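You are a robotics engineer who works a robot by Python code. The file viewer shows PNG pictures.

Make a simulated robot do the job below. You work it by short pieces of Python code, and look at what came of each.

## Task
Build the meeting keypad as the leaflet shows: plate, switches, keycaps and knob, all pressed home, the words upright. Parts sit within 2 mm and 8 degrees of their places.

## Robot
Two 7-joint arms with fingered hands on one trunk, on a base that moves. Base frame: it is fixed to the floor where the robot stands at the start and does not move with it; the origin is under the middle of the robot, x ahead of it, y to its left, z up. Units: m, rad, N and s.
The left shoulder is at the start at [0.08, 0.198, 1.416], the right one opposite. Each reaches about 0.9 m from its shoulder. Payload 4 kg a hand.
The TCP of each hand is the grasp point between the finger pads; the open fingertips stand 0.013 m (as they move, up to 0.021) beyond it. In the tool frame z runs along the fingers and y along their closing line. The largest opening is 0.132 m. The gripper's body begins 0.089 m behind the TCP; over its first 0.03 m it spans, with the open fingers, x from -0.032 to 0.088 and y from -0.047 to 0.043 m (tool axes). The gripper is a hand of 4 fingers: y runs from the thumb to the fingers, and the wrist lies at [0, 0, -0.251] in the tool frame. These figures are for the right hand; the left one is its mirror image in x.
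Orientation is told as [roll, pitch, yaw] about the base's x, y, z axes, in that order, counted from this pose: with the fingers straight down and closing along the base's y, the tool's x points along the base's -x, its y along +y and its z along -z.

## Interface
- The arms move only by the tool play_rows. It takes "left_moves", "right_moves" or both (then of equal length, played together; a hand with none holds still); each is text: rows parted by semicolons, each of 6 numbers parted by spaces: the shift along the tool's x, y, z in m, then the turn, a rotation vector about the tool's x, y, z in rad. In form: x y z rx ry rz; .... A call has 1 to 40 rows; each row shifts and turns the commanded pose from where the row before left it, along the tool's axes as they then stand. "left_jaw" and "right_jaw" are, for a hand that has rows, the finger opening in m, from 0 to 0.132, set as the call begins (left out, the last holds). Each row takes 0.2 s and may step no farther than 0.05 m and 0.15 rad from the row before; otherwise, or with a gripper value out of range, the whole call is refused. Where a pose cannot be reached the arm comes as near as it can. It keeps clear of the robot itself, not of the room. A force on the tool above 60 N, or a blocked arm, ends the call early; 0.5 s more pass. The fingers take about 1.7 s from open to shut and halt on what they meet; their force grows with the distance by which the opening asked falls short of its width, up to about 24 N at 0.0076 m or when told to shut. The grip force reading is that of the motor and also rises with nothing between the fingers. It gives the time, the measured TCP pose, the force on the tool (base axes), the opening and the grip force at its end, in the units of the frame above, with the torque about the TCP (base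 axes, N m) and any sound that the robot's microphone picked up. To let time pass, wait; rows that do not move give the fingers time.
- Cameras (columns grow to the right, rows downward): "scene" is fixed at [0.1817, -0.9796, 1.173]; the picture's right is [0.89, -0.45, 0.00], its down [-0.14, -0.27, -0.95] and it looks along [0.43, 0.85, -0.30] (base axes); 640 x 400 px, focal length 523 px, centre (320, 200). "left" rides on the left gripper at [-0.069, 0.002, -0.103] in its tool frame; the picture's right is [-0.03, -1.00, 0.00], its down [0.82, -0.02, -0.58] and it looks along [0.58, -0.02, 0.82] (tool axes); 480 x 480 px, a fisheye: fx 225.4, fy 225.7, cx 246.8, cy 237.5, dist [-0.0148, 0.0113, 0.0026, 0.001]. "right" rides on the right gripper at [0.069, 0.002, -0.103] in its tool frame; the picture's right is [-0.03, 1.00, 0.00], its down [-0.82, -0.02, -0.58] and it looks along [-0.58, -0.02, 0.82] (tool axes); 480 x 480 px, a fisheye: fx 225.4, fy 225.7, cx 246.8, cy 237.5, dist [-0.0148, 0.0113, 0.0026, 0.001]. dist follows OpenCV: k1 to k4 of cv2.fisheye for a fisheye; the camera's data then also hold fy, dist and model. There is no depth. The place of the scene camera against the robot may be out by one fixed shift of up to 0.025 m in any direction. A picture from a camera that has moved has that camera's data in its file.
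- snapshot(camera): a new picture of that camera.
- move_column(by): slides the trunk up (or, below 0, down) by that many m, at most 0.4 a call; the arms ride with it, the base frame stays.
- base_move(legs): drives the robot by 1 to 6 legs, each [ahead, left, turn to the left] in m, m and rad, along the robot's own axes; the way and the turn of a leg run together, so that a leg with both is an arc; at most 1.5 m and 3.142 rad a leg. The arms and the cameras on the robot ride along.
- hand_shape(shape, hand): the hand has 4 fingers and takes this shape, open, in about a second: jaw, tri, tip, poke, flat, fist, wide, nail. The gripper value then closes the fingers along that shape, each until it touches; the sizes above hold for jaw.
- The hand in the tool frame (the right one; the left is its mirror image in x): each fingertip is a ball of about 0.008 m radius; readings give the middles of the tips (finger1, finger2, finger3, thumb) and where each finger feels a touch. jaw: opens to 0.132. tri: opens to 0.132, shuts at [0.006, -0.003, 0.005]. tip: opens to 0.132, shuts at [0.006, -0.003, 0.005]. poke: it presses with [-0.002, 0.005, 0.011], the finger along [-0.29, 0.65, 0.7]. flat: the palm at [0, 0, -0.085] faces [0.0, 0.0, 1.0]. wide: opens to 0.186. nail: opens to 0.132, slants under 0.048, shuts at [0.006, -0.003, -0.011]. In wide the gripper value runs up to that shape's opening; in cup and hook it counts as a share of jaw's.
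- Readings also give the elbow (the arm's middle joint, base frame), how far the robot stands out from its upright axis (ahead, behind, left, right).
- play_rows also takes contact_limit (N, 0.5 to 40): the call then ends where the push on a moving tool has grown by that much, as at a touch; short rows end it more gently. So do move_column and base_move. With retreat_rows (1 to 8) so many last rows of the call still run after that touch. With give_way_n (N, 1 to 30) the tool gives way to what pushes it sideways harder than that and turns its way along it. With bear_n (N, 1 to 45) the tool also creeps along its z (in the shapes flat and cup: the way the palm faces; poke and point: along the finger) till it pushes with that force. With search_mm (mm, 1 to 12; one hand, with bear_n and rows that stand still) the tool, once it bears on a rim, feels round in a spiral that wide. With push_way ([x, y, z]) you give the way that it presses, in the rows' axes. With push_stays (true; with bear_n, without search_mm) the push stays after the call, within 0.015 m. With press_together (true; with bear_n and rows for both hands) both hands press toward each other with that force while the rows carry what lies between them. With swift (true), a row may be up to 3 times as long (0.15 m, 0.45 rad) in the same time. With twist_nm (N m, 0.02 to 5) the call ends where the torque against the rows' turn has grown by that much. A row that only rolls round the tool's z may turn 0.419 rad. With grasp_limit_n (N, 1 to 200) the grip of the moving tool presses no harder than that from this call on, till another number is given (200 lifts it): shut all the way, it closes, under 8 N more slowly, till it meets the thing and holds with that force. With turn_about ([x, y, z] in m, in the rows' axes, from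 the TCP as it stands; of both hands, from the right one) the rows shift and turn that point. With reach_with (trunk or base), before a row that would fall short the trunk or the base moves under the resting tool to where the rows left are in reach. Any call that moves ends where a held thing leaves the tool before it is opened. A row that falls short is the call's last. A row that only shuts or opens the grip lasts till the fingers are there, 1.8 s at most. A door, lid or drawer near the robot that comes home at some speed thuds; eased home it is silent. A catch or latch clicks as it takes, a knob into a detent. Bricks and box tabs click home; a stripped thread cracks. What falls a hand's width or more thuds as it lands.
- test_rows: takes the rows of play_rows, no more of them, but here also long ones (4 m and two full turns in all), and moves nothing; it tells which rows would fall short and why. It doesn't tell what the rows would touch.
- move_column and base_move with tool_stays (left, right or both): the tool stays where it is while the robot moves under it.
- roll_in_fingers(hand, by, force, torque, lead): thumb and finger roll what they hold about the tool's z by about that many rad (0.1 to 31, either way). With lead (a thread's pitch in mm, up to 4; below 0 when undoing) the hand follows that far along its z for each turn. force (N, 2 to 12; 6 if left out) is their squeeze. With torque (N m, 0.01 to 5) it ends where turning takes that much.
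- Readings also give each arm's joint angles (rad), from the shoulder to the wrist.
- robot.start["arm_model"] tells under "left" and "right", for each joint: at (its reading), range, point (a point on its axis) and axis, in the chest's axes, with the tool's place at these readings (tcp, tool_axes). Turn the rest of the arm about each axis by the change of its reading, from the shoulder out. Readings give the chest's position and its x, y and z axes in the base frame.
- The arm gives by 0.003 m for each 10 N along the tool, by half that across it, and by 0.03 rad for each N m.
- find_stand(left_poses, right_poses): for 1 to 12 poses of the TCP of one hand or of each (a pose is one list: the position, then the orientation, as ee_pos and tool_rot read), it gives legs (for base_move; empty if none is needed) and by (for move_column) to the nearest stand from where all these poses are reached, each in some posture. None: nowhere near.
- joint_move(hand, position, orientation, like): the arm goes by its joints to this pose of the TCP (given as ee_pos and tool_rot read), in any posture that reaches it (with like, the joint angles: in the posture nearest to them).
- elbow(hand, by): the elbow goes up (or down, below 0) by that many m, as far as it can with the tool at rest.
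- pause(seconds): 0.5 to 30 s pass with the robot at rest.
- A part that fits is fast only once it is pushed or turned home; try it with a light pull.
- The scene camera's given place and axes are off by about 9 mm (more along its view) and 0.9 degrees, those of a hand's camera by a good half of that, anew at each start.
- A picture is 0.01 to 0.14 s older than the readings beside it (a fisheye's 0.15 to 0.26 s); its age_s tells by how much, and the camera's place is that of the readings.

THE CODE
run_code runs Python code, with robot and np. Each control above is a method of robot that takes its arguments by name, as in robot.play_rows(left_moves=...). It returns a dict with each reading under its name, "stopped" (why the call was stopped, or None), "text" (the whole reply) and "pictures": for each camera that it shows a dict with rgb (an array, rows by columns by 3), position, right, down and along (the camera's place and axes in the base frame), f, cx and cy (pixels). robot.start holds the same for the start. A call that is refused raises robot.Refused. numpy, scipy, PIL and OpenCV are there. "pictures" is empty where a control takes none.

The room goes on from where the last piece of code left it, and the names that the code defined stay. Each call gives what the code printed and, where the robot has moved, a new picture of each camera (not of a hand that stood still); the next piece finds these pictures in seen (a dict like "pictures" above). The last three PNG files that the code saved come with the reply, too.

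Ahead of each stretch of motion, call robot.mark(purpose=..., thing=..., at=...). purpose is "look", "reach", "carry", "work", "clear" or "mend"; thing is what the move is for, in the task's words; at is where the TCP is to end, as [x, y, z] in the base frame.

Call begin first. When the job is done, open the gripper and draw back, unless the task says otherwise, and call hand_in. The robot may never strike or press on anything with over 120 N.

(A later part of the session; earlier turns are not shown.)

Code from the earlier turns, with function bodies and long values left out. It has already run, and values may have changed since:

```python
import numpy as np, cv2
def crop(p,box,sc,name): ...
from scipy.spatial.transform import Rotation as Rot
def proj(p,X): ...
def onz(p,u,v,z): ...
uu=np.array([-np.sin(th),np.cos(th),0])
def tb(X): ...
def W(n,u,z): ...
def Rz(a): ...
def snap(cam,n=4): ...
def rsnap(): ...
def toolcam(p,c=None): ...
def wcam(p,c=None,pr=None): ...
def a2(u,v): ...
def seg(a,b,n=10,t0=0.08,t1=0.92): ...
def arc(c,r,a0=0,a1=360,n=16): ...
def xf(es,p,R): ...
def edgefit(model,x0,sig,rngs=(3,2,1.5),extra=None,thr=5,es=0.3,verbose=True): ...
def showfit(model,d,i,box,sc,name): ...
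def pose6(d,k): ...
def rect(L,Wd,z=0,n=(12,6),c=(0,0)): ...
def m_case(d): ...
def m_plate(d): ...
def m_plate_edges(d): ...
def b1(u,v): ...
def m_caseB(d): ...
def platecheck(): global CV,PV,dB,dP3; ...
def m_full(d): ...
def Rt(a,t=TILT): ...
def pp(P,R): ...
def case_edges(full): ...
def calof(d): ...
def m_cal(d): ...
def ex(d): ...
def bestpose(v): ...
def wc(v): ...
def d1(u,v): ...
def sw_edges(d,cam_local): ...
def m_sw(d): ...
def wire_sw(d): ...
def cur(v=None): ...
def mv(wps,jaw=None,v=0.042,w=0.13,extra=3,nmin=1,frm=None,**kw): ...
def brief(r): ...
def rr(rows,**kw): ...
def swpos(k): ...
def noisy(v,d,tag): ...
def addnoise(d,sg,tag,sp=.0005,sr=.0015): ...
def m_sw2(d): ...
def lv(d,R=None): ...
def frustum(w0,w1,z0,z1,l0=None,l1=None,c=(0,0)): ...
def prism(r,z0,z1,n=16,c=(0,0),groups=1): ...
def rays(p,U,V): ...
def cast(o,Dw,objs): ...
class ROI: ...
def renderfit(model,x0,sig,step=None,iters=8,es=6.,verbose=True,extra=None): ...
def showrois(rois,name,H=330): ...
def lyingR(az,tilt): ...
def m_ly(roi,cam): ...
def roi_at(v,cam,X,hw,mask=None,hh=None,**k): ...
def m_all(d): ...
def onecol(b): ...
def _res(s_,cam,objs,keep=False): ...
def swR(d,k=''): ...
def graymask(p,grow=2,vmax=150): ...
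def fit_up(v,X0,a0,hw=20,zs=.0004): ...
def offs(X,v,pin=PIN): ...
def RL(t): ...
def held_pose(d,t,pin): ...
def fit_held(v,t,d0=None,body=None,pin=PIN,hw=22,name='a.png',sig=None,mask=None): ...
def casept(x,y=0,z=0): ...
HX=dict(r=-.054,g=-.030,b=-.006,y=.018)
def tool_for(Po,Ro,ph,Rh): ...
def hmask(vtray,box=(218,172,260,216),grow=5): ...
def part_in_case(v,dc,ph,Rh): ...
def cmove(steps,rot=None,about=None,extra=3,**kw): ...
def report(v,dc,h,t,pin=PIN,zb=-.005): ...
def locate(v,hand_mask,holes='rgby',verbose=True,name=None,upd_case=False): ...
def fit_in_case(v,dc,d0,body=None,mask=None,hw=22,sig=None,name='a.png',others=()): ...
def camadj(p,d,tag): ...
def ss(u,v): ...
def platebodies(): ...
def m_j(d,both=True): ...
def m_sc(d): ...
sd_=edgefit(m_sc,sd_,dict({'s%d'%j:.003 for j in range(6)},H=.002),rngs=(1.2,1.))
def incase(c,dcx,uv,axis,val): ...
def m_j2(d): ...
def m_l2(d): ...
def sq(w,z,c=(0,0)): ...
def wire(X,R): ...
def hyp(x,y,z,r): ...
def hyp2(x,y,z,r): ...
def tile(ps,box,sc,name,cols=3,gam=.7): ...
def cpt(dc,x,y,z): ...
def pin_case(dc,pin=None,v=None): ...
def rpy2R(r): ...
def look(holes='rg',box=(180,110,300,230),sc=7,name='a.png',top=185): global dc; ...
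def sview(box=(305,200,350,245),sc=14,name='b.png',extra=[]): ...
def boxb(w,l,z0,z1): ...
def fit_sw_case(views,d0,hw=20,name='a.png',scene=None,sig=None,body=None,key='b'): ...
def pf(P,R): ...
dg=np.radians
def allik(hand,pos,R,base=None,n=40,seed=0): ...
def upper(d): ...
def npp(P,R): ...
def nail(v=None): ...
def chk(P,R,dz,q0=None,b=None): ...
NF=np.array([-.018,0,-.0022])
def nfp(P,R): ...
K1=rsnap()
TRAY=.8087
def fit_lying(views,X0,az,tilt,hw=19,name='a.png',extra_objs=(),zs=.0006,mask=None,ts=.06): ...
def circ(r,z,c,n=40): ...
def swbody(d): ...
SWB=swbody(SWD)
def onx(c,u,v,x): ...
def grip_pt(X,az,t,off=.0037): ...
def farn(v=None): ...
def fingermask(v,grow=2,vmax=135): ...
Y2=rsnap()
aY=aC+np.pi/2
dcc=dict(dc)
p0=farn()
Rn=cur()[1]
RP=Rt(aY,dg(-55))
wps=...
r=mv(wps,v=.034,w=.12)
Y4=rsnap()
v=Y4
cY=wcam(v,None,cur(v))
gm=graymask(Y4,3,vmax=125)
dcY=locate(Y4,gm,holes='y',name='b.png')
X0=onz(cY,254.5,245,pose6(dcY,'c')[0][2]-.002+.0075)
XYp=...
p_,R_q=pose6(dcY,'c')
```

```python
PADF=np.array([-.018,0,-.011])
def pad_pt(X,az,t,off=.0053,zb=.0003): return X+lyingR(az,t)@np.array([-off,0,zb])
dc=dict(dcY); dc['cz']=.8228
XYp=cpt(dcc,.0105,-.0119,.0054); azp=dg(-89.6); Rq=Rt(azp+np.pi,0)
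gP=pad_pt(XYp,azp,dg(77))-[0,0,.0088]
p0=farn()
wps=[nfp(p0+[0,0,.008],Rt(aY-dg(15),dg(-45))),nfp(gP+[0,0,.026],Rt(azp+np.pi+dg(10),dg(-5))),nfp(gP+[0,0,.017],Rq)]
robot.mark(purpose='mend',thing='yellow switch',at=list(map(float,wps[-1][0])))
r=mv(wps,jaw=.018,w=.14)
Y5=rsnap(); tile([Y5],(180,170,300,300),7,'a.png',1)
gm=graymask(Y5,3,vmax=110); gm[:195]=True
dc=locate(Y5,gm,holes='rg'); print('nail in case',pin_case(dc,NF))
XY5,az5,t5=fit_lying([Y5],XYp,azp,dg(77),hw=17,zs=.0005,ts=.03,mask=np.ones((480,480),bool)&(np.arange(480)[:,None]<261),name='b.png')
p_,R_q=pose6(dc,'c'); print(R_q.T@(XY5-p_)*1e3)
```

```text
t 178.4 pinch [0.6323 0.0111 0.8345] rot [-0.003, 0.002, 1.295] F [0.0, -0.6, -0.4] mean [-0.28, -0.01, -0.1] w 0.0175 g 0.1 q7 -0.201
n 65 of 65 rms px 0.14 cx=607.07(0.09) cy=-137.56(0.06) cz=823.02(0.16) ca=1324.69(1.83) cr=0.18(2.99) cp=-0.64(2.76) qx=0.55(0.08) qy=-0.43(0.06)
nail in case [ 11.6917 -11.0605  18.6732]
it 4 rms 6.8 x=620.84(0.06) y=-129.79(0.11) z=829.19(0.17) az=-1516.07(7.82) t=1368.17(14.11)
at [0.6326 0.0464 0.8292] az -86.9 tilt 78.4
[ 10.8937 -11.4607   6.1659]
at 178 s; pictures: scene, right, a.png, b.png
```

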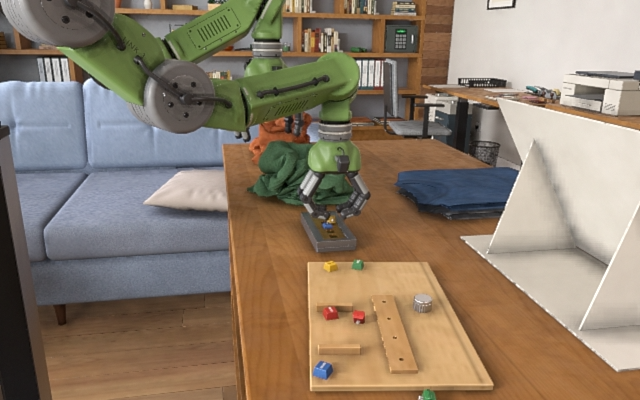

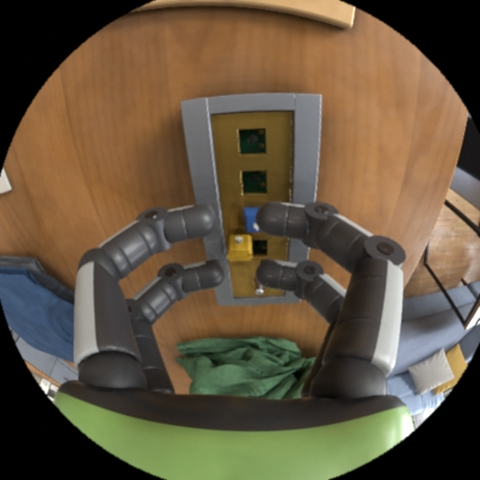

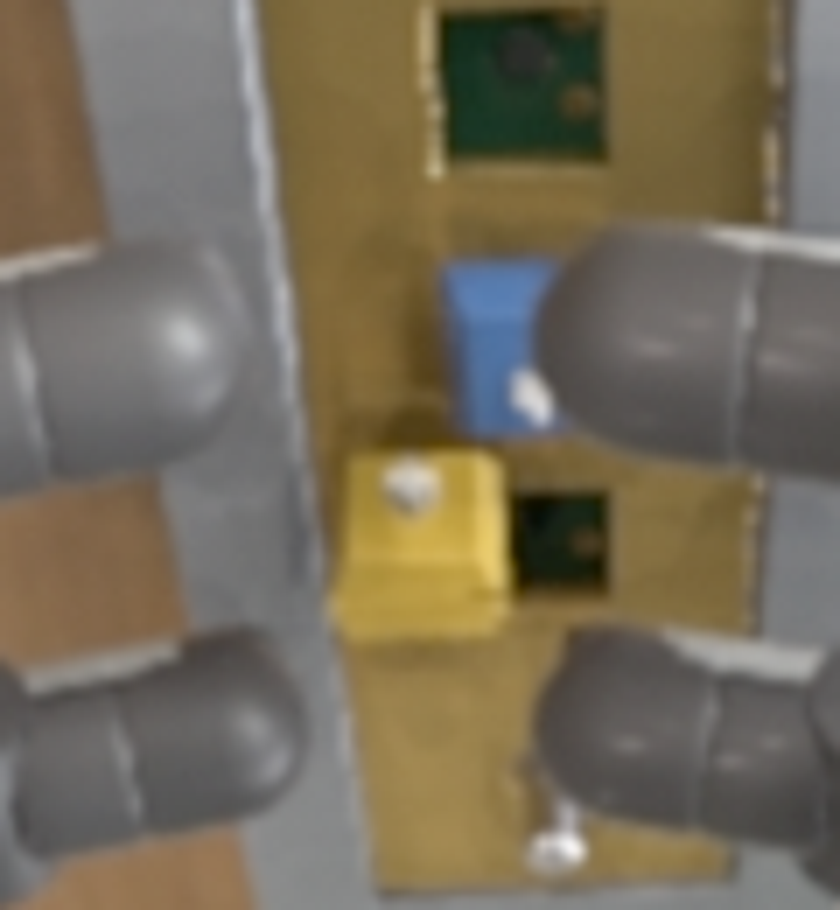

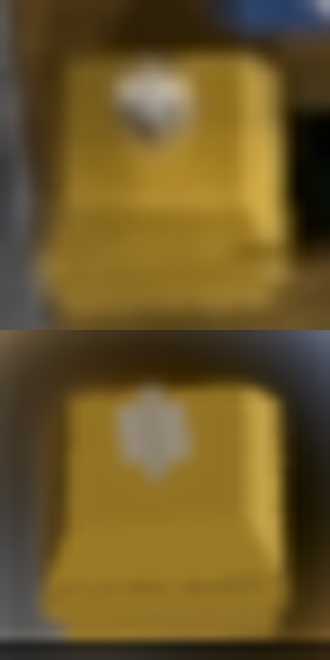

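```python
Rq=Rt(dg(92),0)
wps=[nfp(cpt(dc,.0120,-.0115,.009),Rq),nfp(cpt(dc,.0120,-.0115,.0019),Rq)]
robot.mark(purpose='mend',thing='yellow switch',at=list(map(float,wps[-1][0])))
r=mv(wps,v=.005,extra=3,contact_limit=2.5,frm=cur(Y5))
Y6=rsnap(); tile([Y6],(190,190,290,300),8,'a.png',1)
gm=graymask(Y6,3,vmax=110); gm[:195]=True
dc=locate(Y6,gm,holes='rg'); print('nail in case',pin_case(dc,NF))
```

```text
t 180.2 pinch [0.6345 0.0123 0.8162] rot [-0.001, 0.001, 1.33] F [-0.7, -0.3, -0.7] mean [0.12, -0.23, 0.13] w 0.0175 g 0.1 q7 -0.19
n 59 of 59 rms px 0.14 cx=607.51(0.10) cy=-137.50(0.05) cz=822.59(0.16) ca=1325.70(1.91) cr=0.27(2.98) cp=-0.03(2.71) qx=0.48(0.07) qy=-0.43(0.06)
nail in case [ 12.6373 -11.6626   0.8109]
at 180 s; pictures: scene, right, a.png
```

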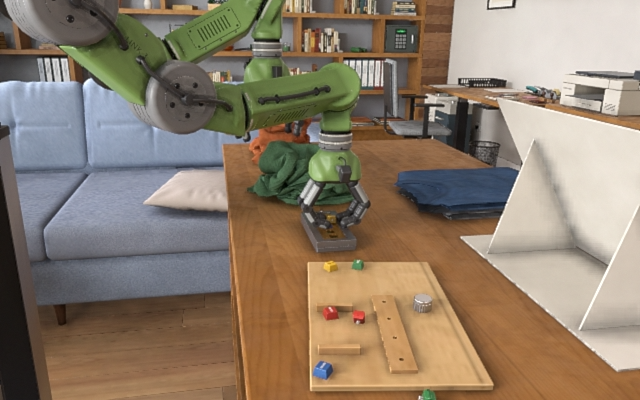

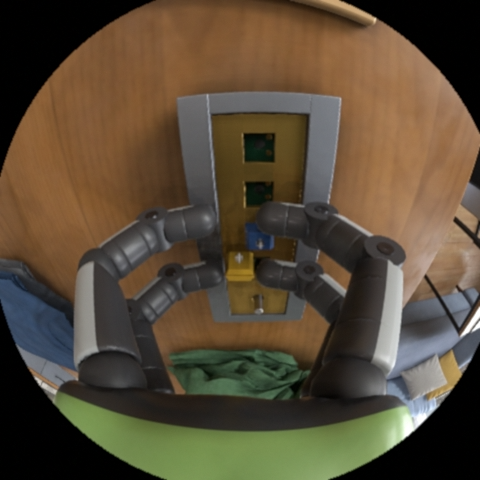

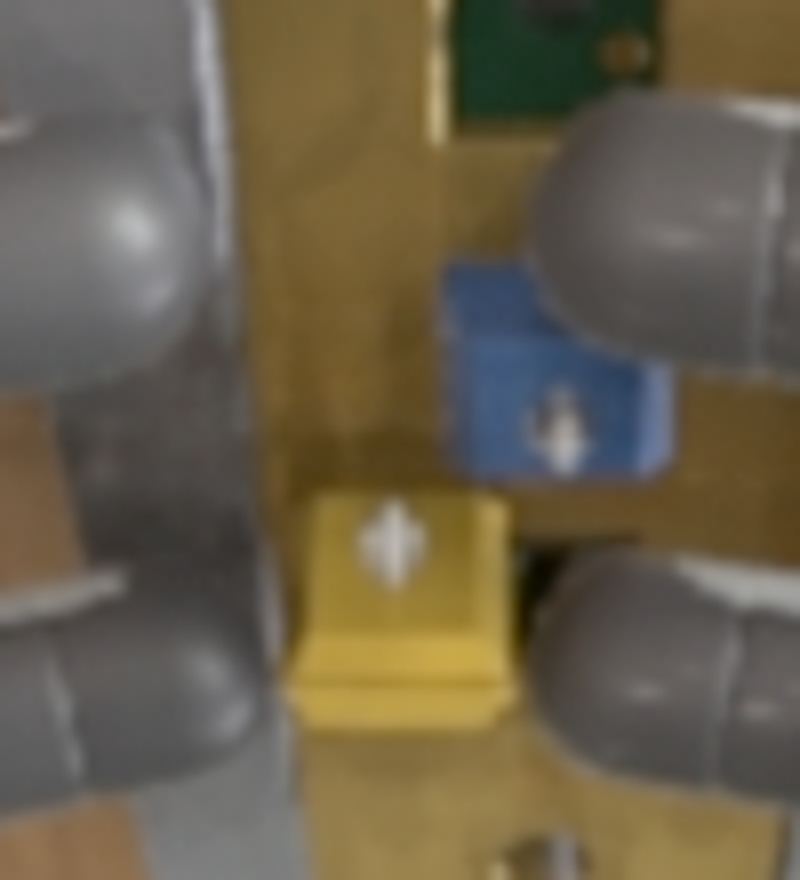

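```python
r=rr([[.0004,0,-.0009]]+[[0,0,0]]*7,right_jaw=0.0,grasp_limit_n=3); print(r['right_fingertips'])
Y7=rsnap(); tile([Y6,Y7],(200,225,280,300),8,'a.png',2)
```

```text
t 183.0 pinch [0.6347 0.0122 0.818 ] rot [-0.001, 0.001, 1.33] F [0.3, 0.1, -0.2] mean [-0.04, -0.1, -0.12] w 0.0036 g 3.4 q7 -0.194
  | right_touch: [-, [-0.016, 0.0087, -0.0123], [-0.0179, -0.0071, -0.0123], -]
[[0.0181, 0.006, -0.0107], [-0.0183, 0.0139, -0.0108], [-0.0184, -0.0121, -0.0111], [0.0181, -0.0073, -0.0113]]
at 183 s; pictures: scene, right, a.png
```

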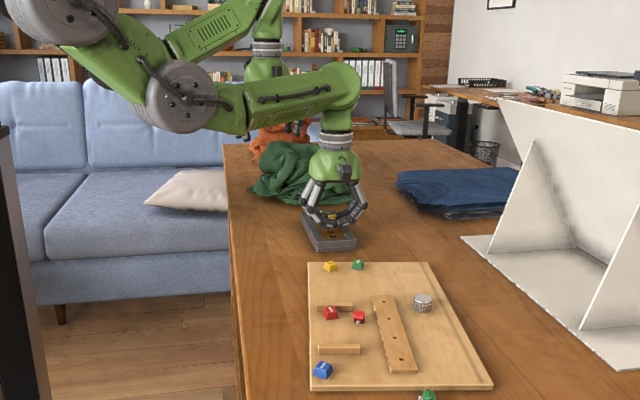

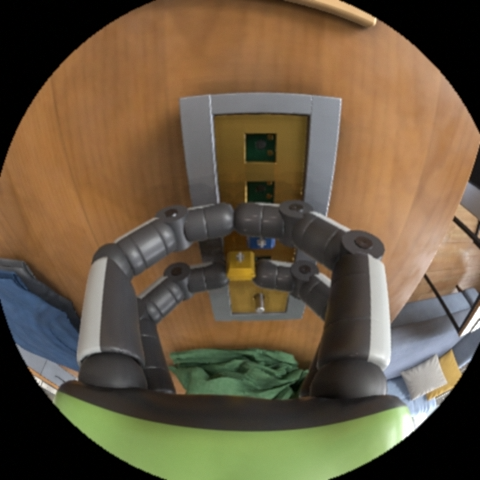

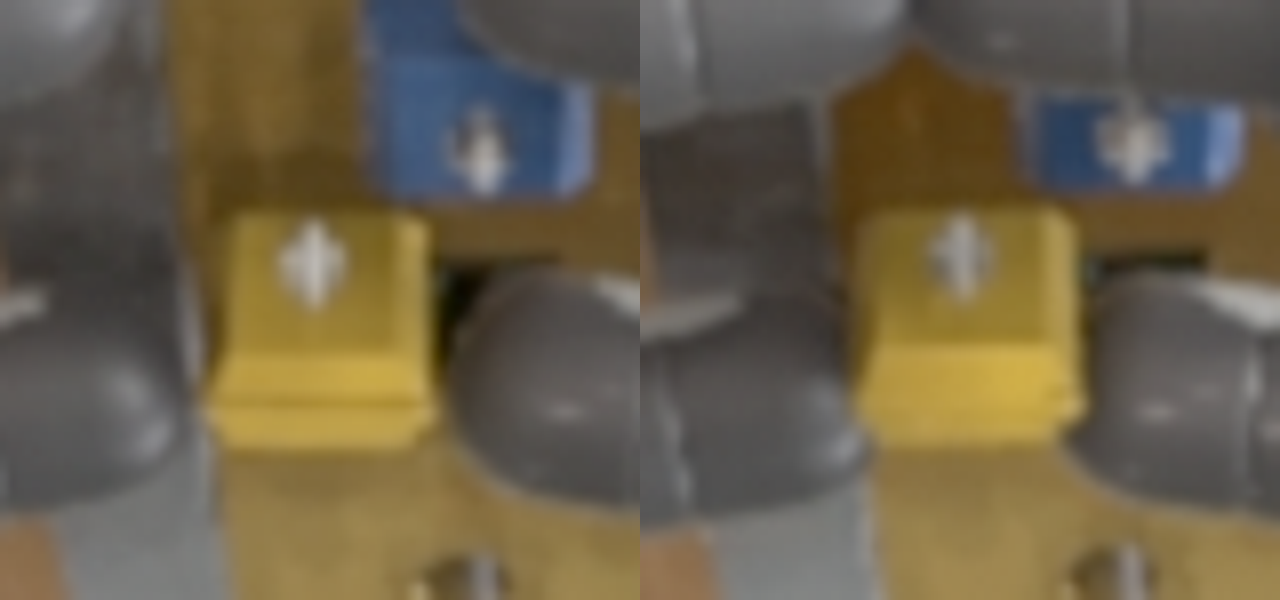

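```python
def pdp(P,R): return (np.array(P)-R@PADF,R)
def padf(v=None):
    P,R=cur(v); return P+R@PADF
p0=padf(); Rn=cur()[1]; Rd=Rt(dg(100),dg(-42)); SPOT=W(.625,-.19,TRAY)
wps=[pdp(p0+[0,0,.012],Rn),pdp(p0+[0,0,.022]-uu*.025,Rt(dg(93),dg(-5))),pdp(SPOT+[0,0,.040]+uu*.03,Rt(dg(99),dg(-38))),pdp(SPOT+[0,0,.016],Rd)]
robot.mark(purpose='mend',thing='yellow switch',at=list(map(float,wps[-1][0])))
r=mv(wps,v=.030,w=.12); print(r['right_fingertips'], tb(padf()))
Y8=rsnap(); tile([Y7,Y8],(200,225,280,300),8,'a.png',2)
```

```text
t 185.9 pinch [ 0.6304 -0.2284  0.8372] rot [0.001, 0.725, 1.465] F [0.4, 0.1, 0.3] mean [0.24, -0.48, -0.34] w 0.0036 g 3.7 q7 -0.531
  | right_touch: [-, [-0.0158, 0.008, -0.0119], [-0.0173, -0.0068, -0.0107], -]
[[0.0181, 0.006, -0.0107], [-0.0183, 0.0139, -0.0108], [-0.0184, -0.0121, -0.0111], [0.0181, -0.0073, -0.0113]] [ 0.624  -0.1914  0.8254]
at 186 s; pictures: scene, right, a.png
```

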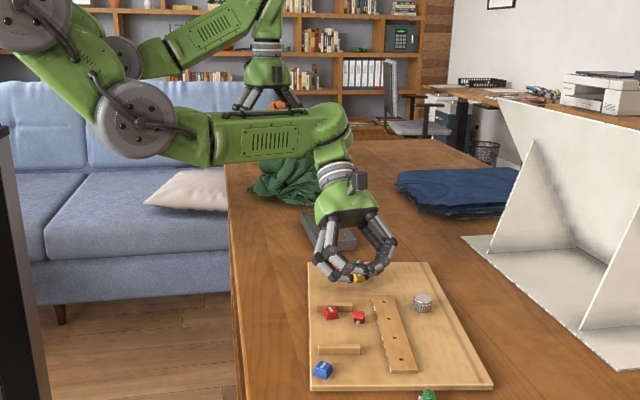

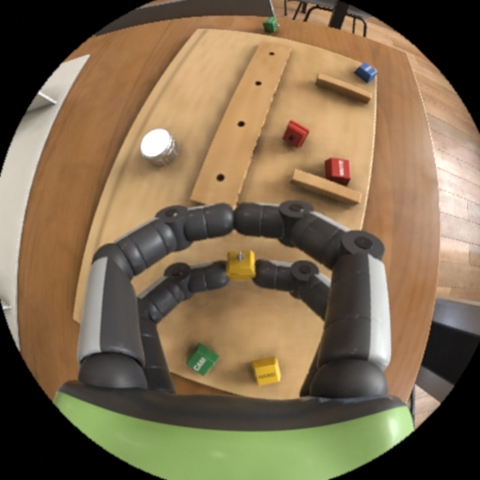

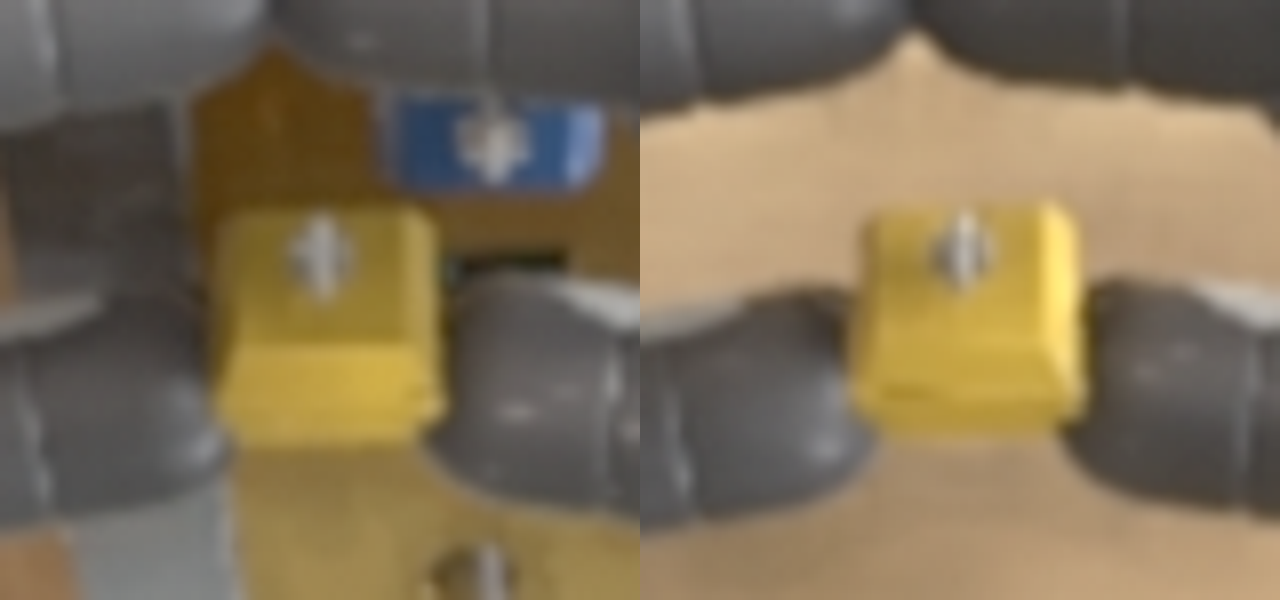

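```python
dn=cur()[1].T@np.array([0,0,-.001])
r=rr([dn]*7,contact_limit=1.2); print(tb(padf())[2]-TRAY)
r=rr([-dn*.4,[0,0,0],[0,0,0],[0,0,0]],right_jaw=.019); print(r['right_fingertips'])
Y9=rsnap(); tile([Y8,Y9],(200,225,280,300),8,'a.png',2)
s=snap('scene',8); crop(s,(325,250,395,300),12,'b.png')
```

```text
t 188.1 pinch [ 0.6314 -0.2276  0.829 ] rot [0.005, 0.734, 1.468] F [-0.6, 0.1, -0.1] mean None w 0.0036 g 2.8 q7 -0.496
  | right_touch: [-, [-0.0168, 0.0073, -0.0116], [-0.0169, -0.0075, -0.0107], -]
  | stopped in row 7 (right hand): the force on the tool changed by as much as was asked; the commanded pose now lies on the row's line, as far along as the tool got
0.008146670941699075
t 189.7 pinch [ 0.6314 -0.2286  0.83  ] rot [0.005, 0.734, 1.468] F [-0.1, -0.1, 0.4] mean [0.18, 0.03, 0.07] w 0.0197 g 0.1 q7 -0.497
[[0.0179, 0.0169, -0.0104], [-0.0183, 0.0169, -0.0112], [-0.0178, -0.0183, -0.0117], [0.0179, -0.018, -0.0106]]
at 190 s; pictures: scene, right, a.png, b.png
```

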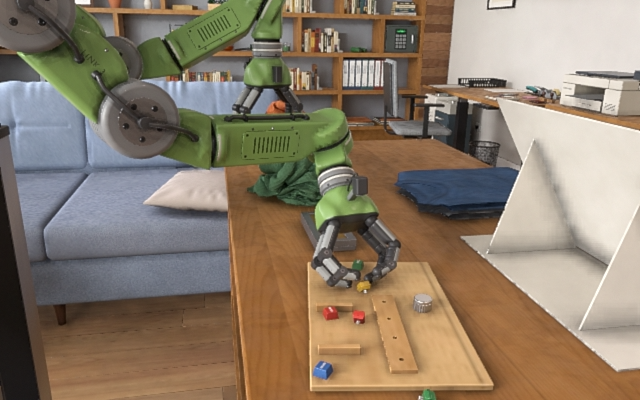

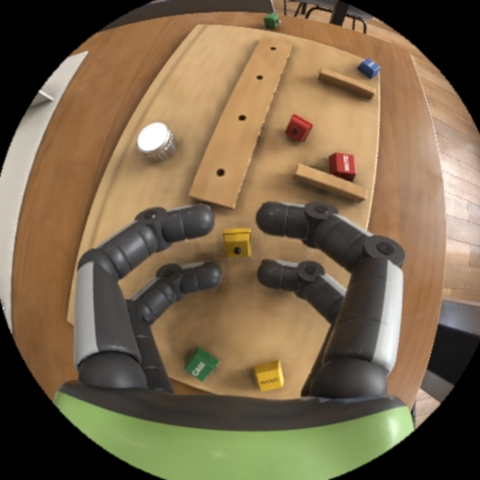

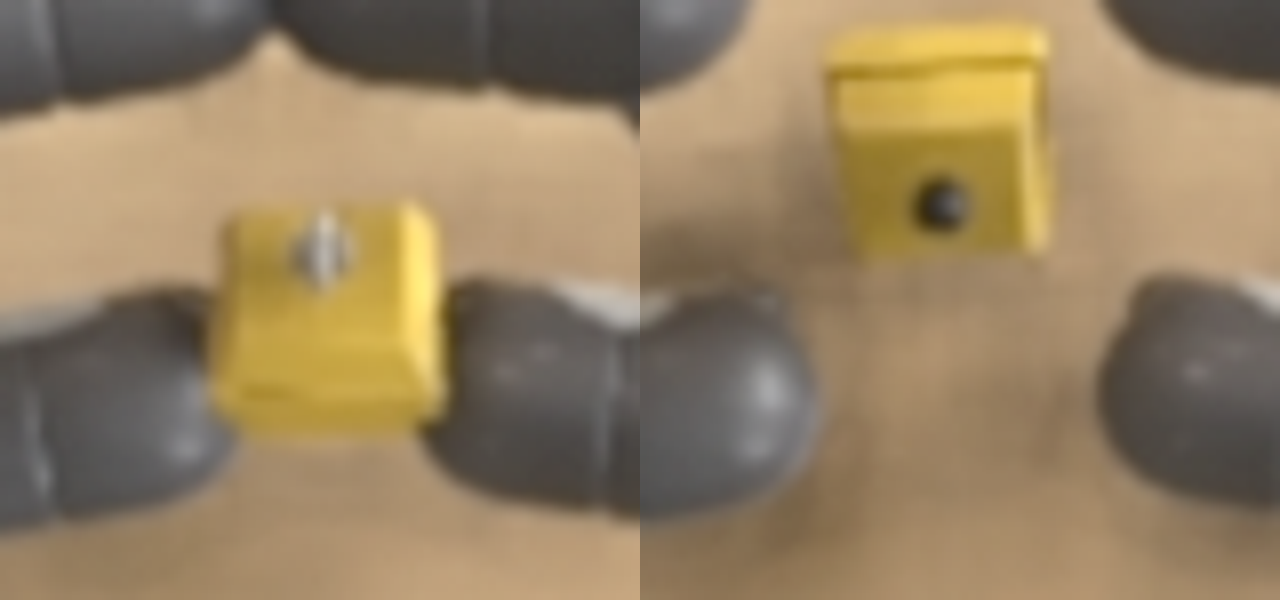

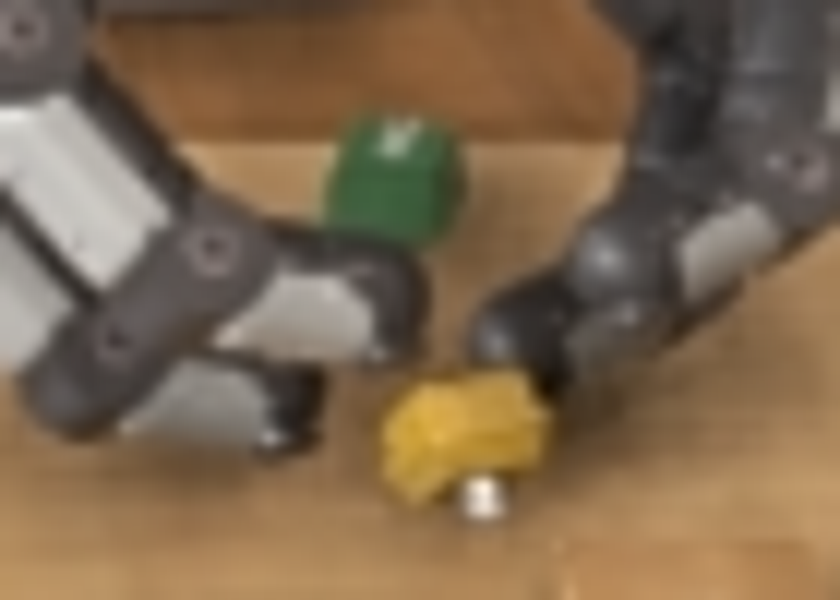

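```python
def blob(v,uv,r=5):
    im=v['rgb'].astype(float).sum(-1); u0,v0=int(round(uv[0])),int(round(uv[1])); sub=im[v0-r:v0+r+1,u0-r:u0+r+1]; w=np.clip(np.percentile(sub,70)*.8-sub,0,None); yy,xx=np.mgrid[-r:r+1,-r:r+1]
    return np.array([u0+(w*xx).sum()/w.sum(),v0+(w*yy).sum()/w.sum()])
for v,pts in ((Y8,[(220,177),(241,124),(258,83),(272,54)]),(Y9,[(220,172),(242,118),(259,77),(273,49)]),(K1,[(282,252),(307,203),(334,143),(360,79)])):
    c=wcam(v,None,cur(v)); Q=np.array([tb(onz(c,*blob(v,p),.8132)) for p in pts]); print(Q[:,:2].round(4).tolist(),np.linalg.norm(np.diff(Q,axis=0),axis=1)*1e3,'cam h',c['position'][2]-.8132)
c9=wcam(Y9,None,cur(Y9))
XY9,az9,t9=fit_lying([Y9],onz(c9,237,241,TRAY+.0078),dg(-80),dg(118),hw=19,zs=.003,ts=.08,mask=graymask(Y9,1,vmax=100)|(np.hypot(np.arange(480)[None]-237,np.arange(480)[:,None]-245)<14))
print(tb(padf(Y9)))
# black box on the hand's far side
P,R=cur(Y2); cs0=camadj(s,sd_,'s')
for x in (0,-.035,-.05,-.06): print(x,[proj(cs0,P+R@np.array([x,0,z])).round(0).tolist() for z in (-.09,-.12,-.15)])
tile([Y8],(250,5,300,45),14,'b.png',1)
```

```text
[[0.6467, -0.2493], [0.64, -0.2933], [0.6334, -0.3376], [0.6267, -0.3817]] [44.579  44.775  44.5972] cam h 0.13991427799116984
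[[0.6468, -0.2506], [0.6402, -0.2948], [0.6334, -0.3391], [0.6268, -0.3834]] [44.6239 44.8701 44.7837] cam h 0.13238709399156579
[[0.6465, -0.25], [0.6396, -0.2935], [0.6334, -0.3392], [0.6267, -0.3838]] [44.029  46.1452 45.0787] cam h 0.13321972775141488
it 11 rms 3.9 x=547.16(0.04) y=-374.30(0.07) z=813.28(0.28) az=-1385.00(6.27) t=2285.70(11.28)
at [ 0.6291 -0.209   0.8133] az -79.4 tilt 131.0
[ 0.6249 -0.1917  0.8177]
0 [[450.0, 258.0], [452.0, 236.0], [454.0, 214.0]]
-0.035 [[424.0, 260.0], [426.0, 238.0], [427.0, 215.0]]
-0.05 [[413.0, 261.0], [414.0, 239.0], [416.0, 216.0]]
-0.06 [[405.0, 262.0], [407.0, 240.0], [408.0, 217.0]]
at 190 s; pictures: a.png, b.png
```

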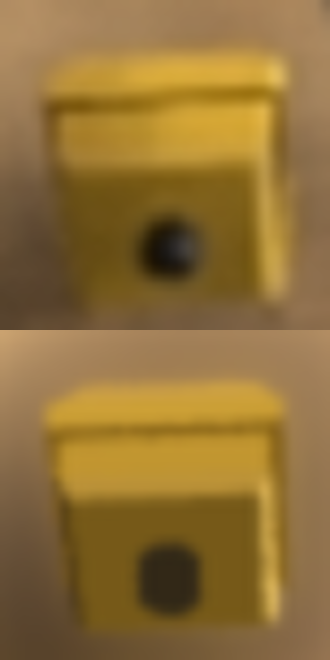

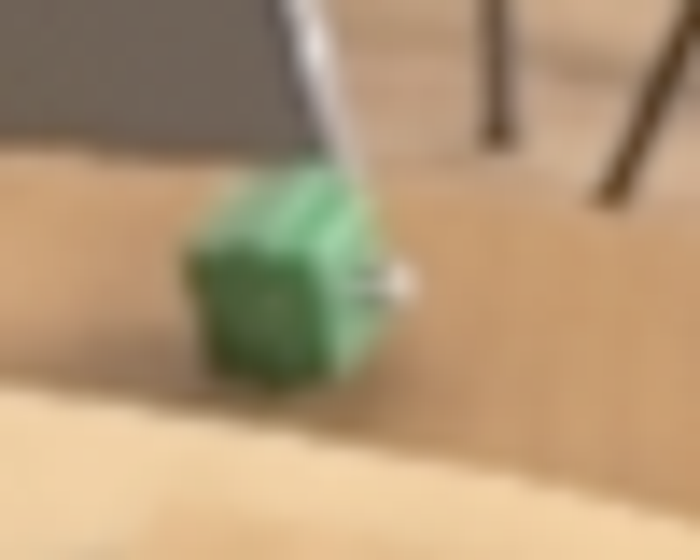

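```python
XY9b=onz(c9,*proj(c9,XY9),TRAY+.0072); print(tb(XY9b))
Rq=Rt(az9+np.pi,dg(-6)); gP=pad_pt(XY9b+[0,0,.0009],az9,dg(131),.0056,.0003); print(tb(gP))
p0=padf()
wps=[pdp(p0+[0,0,.014],Rt(az9+np.pi,dg(-34))),pdp(gP+[0,0,.019],Rt(az9+np.pi,dg(-10))),pdp(gP+[0,0,.013],Rq)]
robot.mark(purpose='mend',thing='yellow switch',at=list(map(float,wps[-1][0])))
r=mv(wps,w=.14)
Y10=rsnap(); tile([Y10],(190,190,290,300),8,'b.png',1)
mk=graymask(Y10,1,vmax=100)|(np.hypot(np.arange(480)[None]-241,np.arange(480)[:,None]-250)<13)
XY10,az10,t10=fit_lying([Y10],XY9b+[0,0,.0009],az9,dg(131),hw=17,zs=.0004,ts=.08,mask=mk); print(tb(padf(Y10)))
```

```text
[ 0.629  -0.2088  0.8159]
[ 0.6297 -0.2126  0.8208]
t 192.2 pinch [ 0.6362 -0.2504  0.8222] rot [0.001, 0.102, 1.478] F [-0.4, -1.0, -0.5] mean [0.18, 0.11, 0.04] w 0.0197 g 0.1 q7 -0.908
it 3 rms 3.1 x=546.84(0.06) y=-373.84(0.17) z=816.72(0.22) az=-1345.78(7.38) t=2363.06(13.08)
at [ 0.6287 -0.2086  0.8167] az -77.1 tilt 135.4
[ 0.6292 -0.2136  0.8344]
at 192 s; pictures: scene, right, b.png, a.png
```

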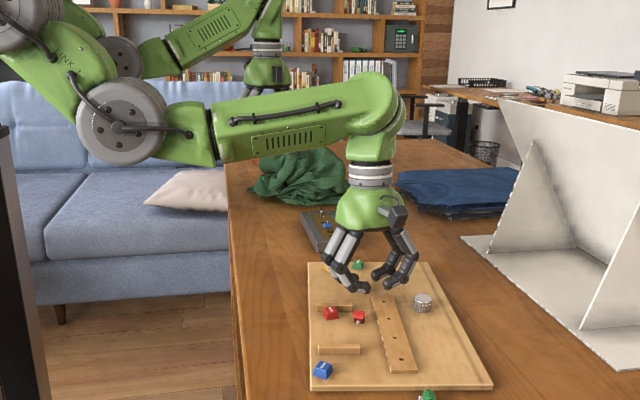

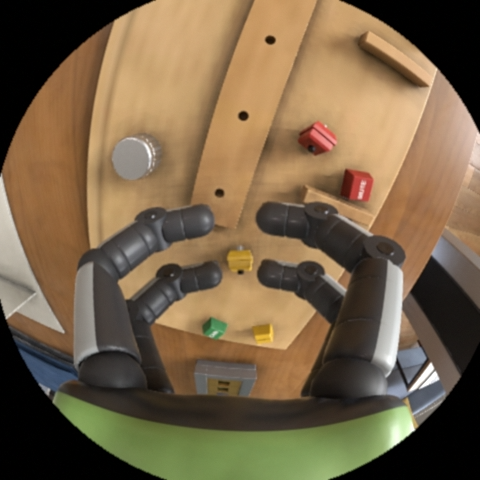

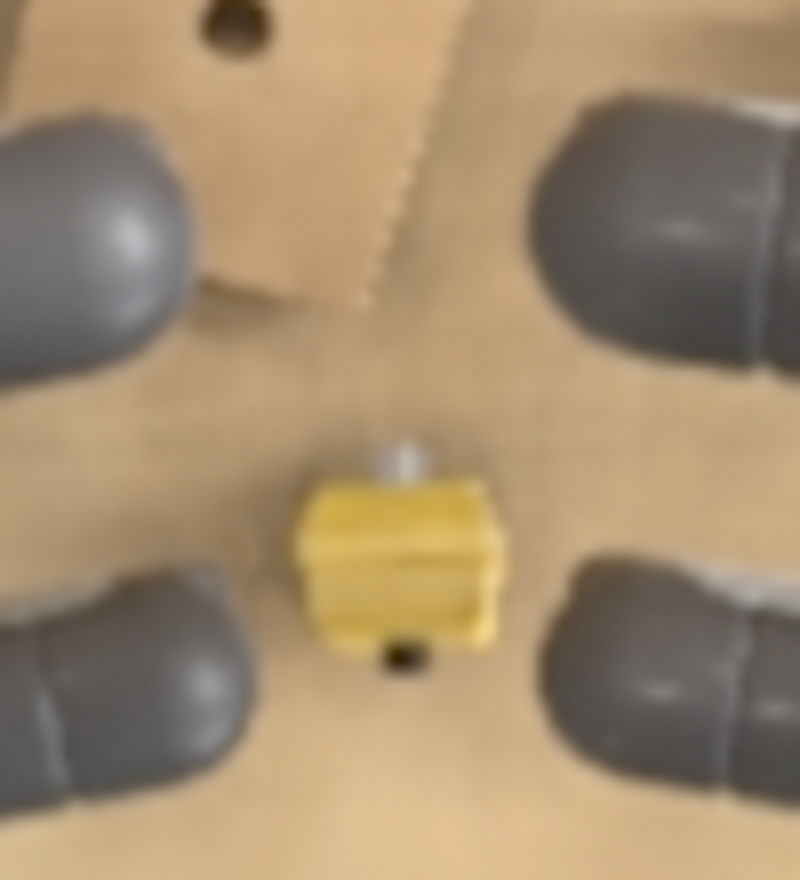

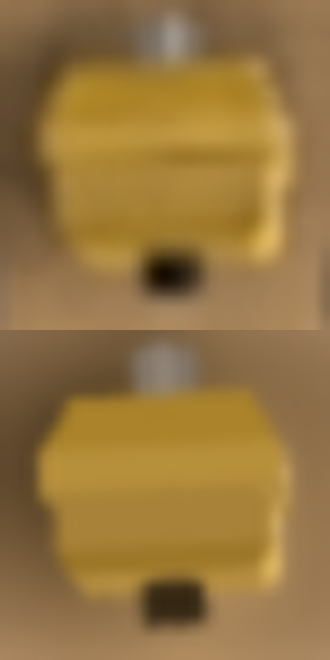

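```python
azq=dg(-79); Rq=Rt(azq+np.pi,dg(-6)); gP=pad_pt(XY10,azq,dg(133),.0053,-.0002); print(tb(gP))
wps=[pdp(gP+[0,0,.006],Rq),pdp(gP+[0,0,.0003],Rq)]
robot.mark(purpose='mend',thing='yellow switch',at=list(map(float,wps[-1][0])))
r=mv(wps,v=.004,extra=3,contact_limit=2,frm=cur(Y10))
Y11=rsnap()
def in_hand(v,d0,pad=PADF,hw=17,name='a.png',mask=None,sig=None,vmax=100):
    """switch pose in the tool frame: origin offset from pad (tool axes), t = angle of the stem from the hand's back (-z) toward +x"""
    c=toolcam(v); Lr=np.diag([1.,-1,-1])
    def pose_(d): return pad+np.array([d['x'],d['y'],d['z']]),Lr@Rz(d['a'])@Rot.from_rotvec([d['r'],0,0]).as_matrix()@Rot.from_rotvec([0,d['t'],0]).as_matrix()
    if mask is None:
        uv=proj(c,pose_(d0)[0]); mask=graymask(v,1,vmax=vmax)|(np.abs(np.arange(480)[None]-uv[0])<8)&(np.abs(np.arange(480)[:,None]-uv[1])<20)
    roi=roi_at(v,c,pose_(d0)[0],hw,mask,blur=.62,hh=hw+3)
    d=renderfit(lambda d:[(roi,c,[(SWB,*pose_(d))])],{k:d0[k] for k in 'xyzart'},sig or dict(x=.002,y=.001,z=.0006,a=.06,r=.06,t=.2),iters=12)
    showrois([roi],name); X,Rr=pose_(d); pb=Rr.T@(pad-X); print('pad in body',pb*1e3,'angle in hand %.1f'%np.degrees(d['t'])); d['X']=X; d['R']=Rr; return d
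P,R=cur(Y11); o=R.T@(XY10-P)-PADF
h11=in_hand(Y11,dict(x=o[0],y=o[1],z=o[2],a=0,r=0,t=dg(139))); print(o*1e3,tb(padf(Y11)))
```

```text
[ 0.6294 -0.212   0.8207]
t 194.0 pinch [ 0.6367 -0.2466  0.8075] rot [0.001, 0.102, 1.478] F [0.0, -0.7, 0.6] mean [-0.02, -0.19, -0.4] w 0.0197 g 0.0 q7 -0.862
it 4 rms 3.2 x=-1.69(0.21) y=0.14(0.05) z=2.42(0.20) a=29.79(6.93) r=-1.04(6.87) t=2493.37(10.36)
pad in body [-2.8113  0.0852 -0.9075] angle in hand 142.9
[-1.6018  0.8292  2.891 ] [ 0.6298 -0.2098  0.8198]
at 194 s; pictures: scene, right, a.png
```

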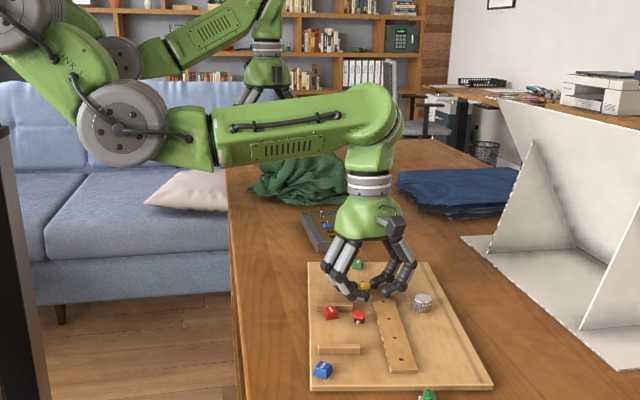

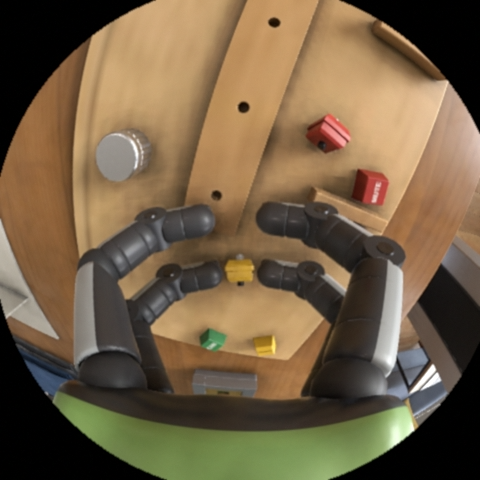

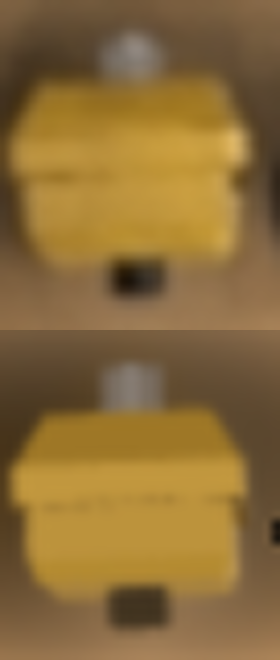

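```python
r=rr([[.0021,0,-.0012],[0,0,0]])
r=rr([[0,0,0]]*7,right_jaw=0.0,grasp_limit_n=2.5); print(r['right_fingertips'])
Y12=rsnap(); P,R=cur(Y12); o=R.T@(XY10-P)-PADF
h12=in_hand(Y12,dict(x=o[0],y=o[1],z=o[2],a=0,r=0,t=dg(141))); print(o*1e3,tb(padf(Y12)))
```

```text
t 194.5 pinch [ 0.637  -0.2475  0.8084] rot [0.0, 0.102, 1.478] F [0.0, 0.6, -0.1] mean None w 0.0197 g 0.2 q7 -0.869
t 197.3 pinch [ 0.6369 -0.2474  0.8085] rot [0.001, 0.103, 1.477] F [-0.3, -0.1, -0.2] mean [-0.06, 0.0, 0.14] w 0.0037 g 2.5 q7 -0.869
  | right_touch: [-, [-0.0181, 0.0083, -0.0096], [-0.0183, -0.0079, -0.0107], -]
[[0.018, 0.0035, -0.0113], [-0.0178, 0.014, -0.0102], [-0.018, -0.0149, -0.0107], [0.018, -0.0079, -0.0109]]
it 3 rms 4.4 x=-4.07(0.22) y=-0.06(0.05) z=4.01(0.22) a=66.23(7.40) r=6.81(6.69) t=2530.58(9.64)
pad in body [-5.6315 -0.2995 -0.9594] angle in hand 145.0
[-2.6094  0.9018  3.7358] [ 0.63   -0.2106  0.8207]
at 197 s; pictures: scene, right, a.png
```

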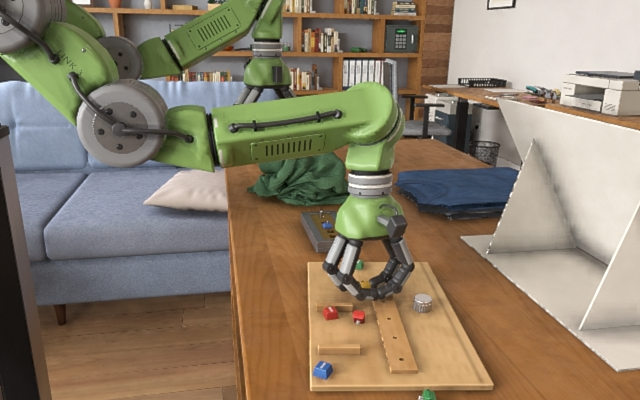

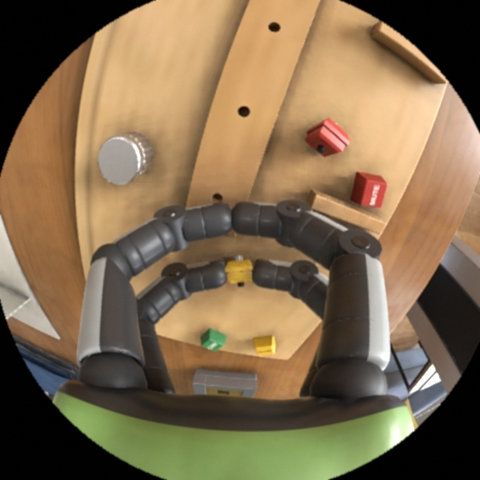

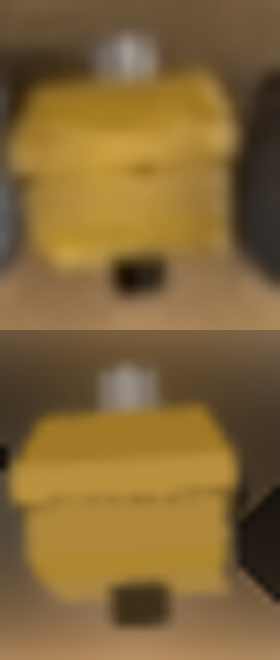

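```python
def roll(n,step=.002,up=0.,bear=1.3,extra=2):
    R=cur()[1]; return rr([lv([step,0,up],R)]*n+[np.zeros(3)]*extra,bear_n=bear,push_way=[float(x) for x in R.T@np.array([0,0,-1.])])
robot.mark(purpose='mend',thing='yellow switch',at=list(map(float,cur()[0]+uu*.010)))
r=roll(5,up=.0001); print(r['right_fingertips'],tb(padf()))
Y13=rsnap(); tile([Y12,Y13],(200,230,280,305),8,'b.png',2)
```

```text
t 198.9 pinch [ 0.6358 -0.2384  0.8079] rot [0.003, 0.103, 1.477] F [-0.8, -0.2, -0.3] mean [-0.08, -0.26, 0.27] w 0.0042 g 2.9 q7 -0.846
  | right_touch: [-, [-0.0174, 0.0076, -0.0103], [-0.0167, -0.0073, -0.0101], -]
[[0.018, 0.0035, -0.0113], [-0.0178, 0.014, -0.0102], [-0.0181, -0.0147, -0.011], [0.018, -0.0079, -0.0109]] [ 0.6289 -0.2016  0.8201]
at 199 s; pictures: scene, right, b.png
```

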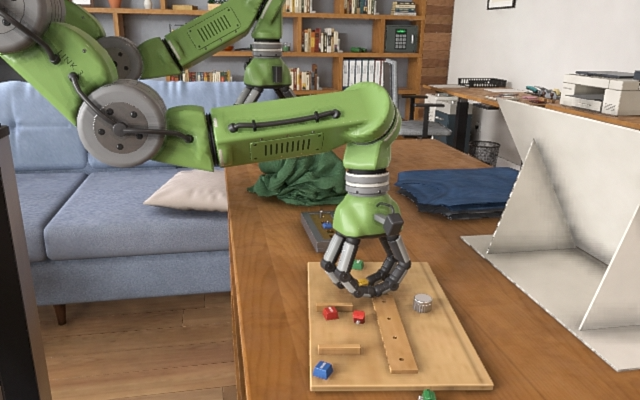

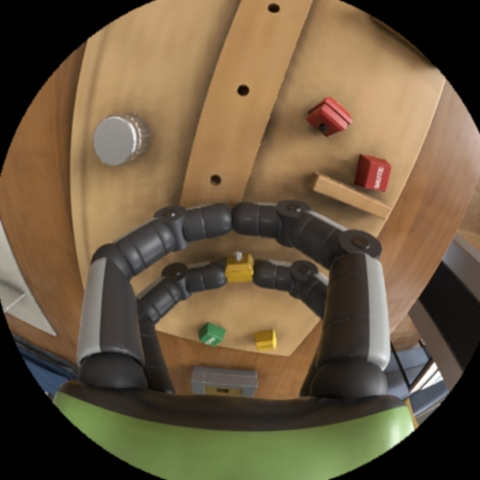

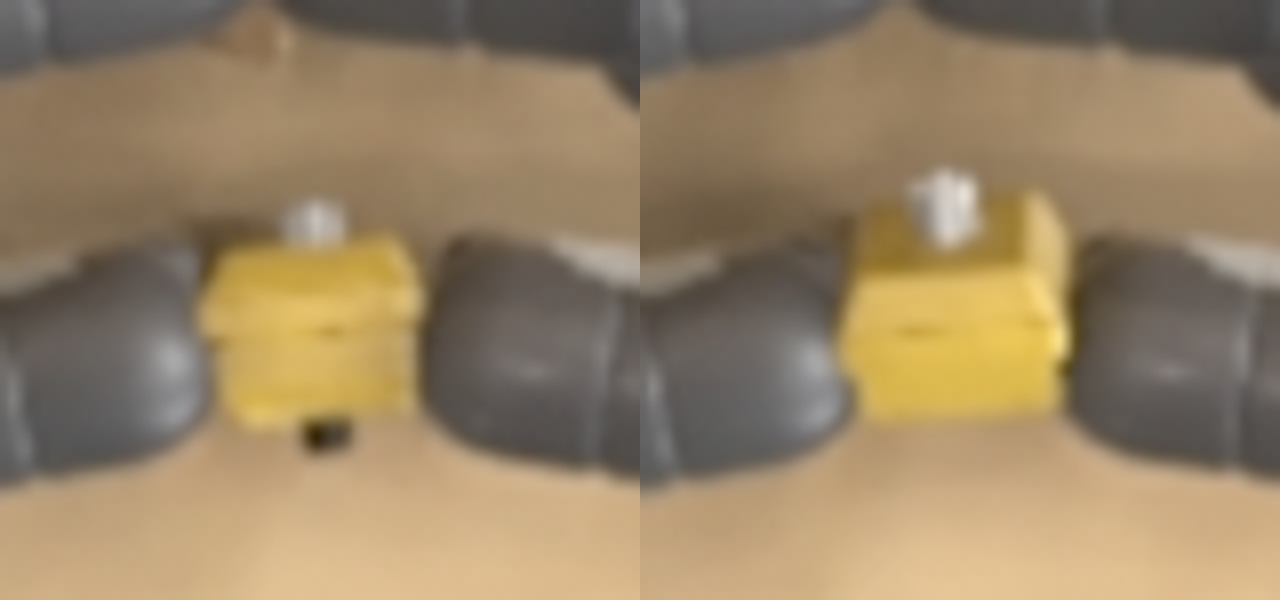

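```python
HULL=np.array([[2,-8.4],[6.25,-5.75],[6.9,-4.3],[7.75,-.65],[7.75,2],[5.7,5.8],[2.1,10]])*1e-3
def org_h(t): return (HULL[:,0]*np.sin(t)-HULL[:,1]*np.cos(t)).max()
for zz in (.003,.0045):
    h13=in_hand(Y13,dict(x=-.0015,y=0,z=zz,a=0.03,r=0,t=dg(108)),sig=dict(x=.002,y=.001,z=.0003,a=.06,r=.06,t=.2))
    P,R=cur(Y13); print('origin over tray',(P+R@h13['X'])[2]-TRAY,'needs',org_h(h13['t']-dg(6)))
```

```text
it 3 rms 4.9 x=0.12(0.14) y=0.03(0.05) z=3.45(0.16) a=80.85(7.27) r=-11.04(6.88) t=1834.22(10.06)
pad in body [-3.2951 -0.0002 -1.0143] angle in hand 105.1
origin over tray 0.00800596348174254 needs 0.00796867940530459
it 4 rms 4.9 x=-0.92(0.17) y=-0.12(0.05) z=4.61(0.18) a=71.74(7.34) r=-4.52(6.80) t=1820.54(9.79)
pad in body [-4.6946 -0.2064 -0.2626] angle in hand 104.3
origin over tray 0.00673647592589266 needs 0.007957676286698584
at 199 s; pictures: a.png
```

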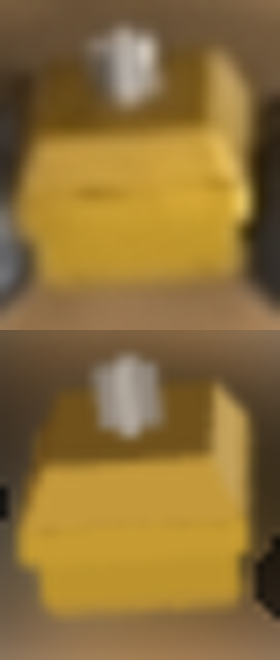

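```python
robot.mark(purpose='mend',thing='yellow switch',at=list(map(float,cur()[0]+uu*.013)))
r=roll(7,step=.00185,up=-.00012,bear=1.1); print(r['right_fingertips'],tb(padf()))
Y14=rsnap(); tile([Y13,Y14],(200,230,280,305),8,'b.png',2)
h14=in_hand(Y14,dict(x=.003,y=0,z=.0015,a=0.06,r=0,t=dg(45)),sig=dict(x=.002,y=.001,z=.0006,a=.06,r=.06,t=.2))
P,R=cur(Y14); print('origin over tray',(P+R@h14['X'])[2]-TRAY,'needs',org_h(h14['t']-dg(6)))
```

```text
t 200.9 pinch [ 0.6323 -0.2242  0.8045] rot [0.001, 0.103, 1.477] F [-0.3, -0.2, -0.2] mean [-0.24, -0.26, 0.83] w 0.0041 g 2.7 q7 -0.812
  | right_touch: [-, [-0.0176, 0.0066, -0.0124], [-0.0176, -0.008, -0.0115], -]
[[0.018, 0.0035, -0.0113], [-0.0177, 0.013, -0.0111], [-0.0181, -0.0147, -0.011], [0.018, -0.0079, -0.0109]] [ 0.6254 -0.1874  0.8167]
it 10 rms 4.0 x=2.19(0.21) y=-0.05(0.06) z=1.77(0.21) a=29.23(7.21) r=-44.31(7.26) t=1164.28(10.53)
pad in body [-2.4886 -0.0621 -1.3086] angle in hand 66.7
origin over tray 0.006493407816448693 needs 0.008264106990758396
at 201 s; pictures: scene, right, b.png, a.png
```

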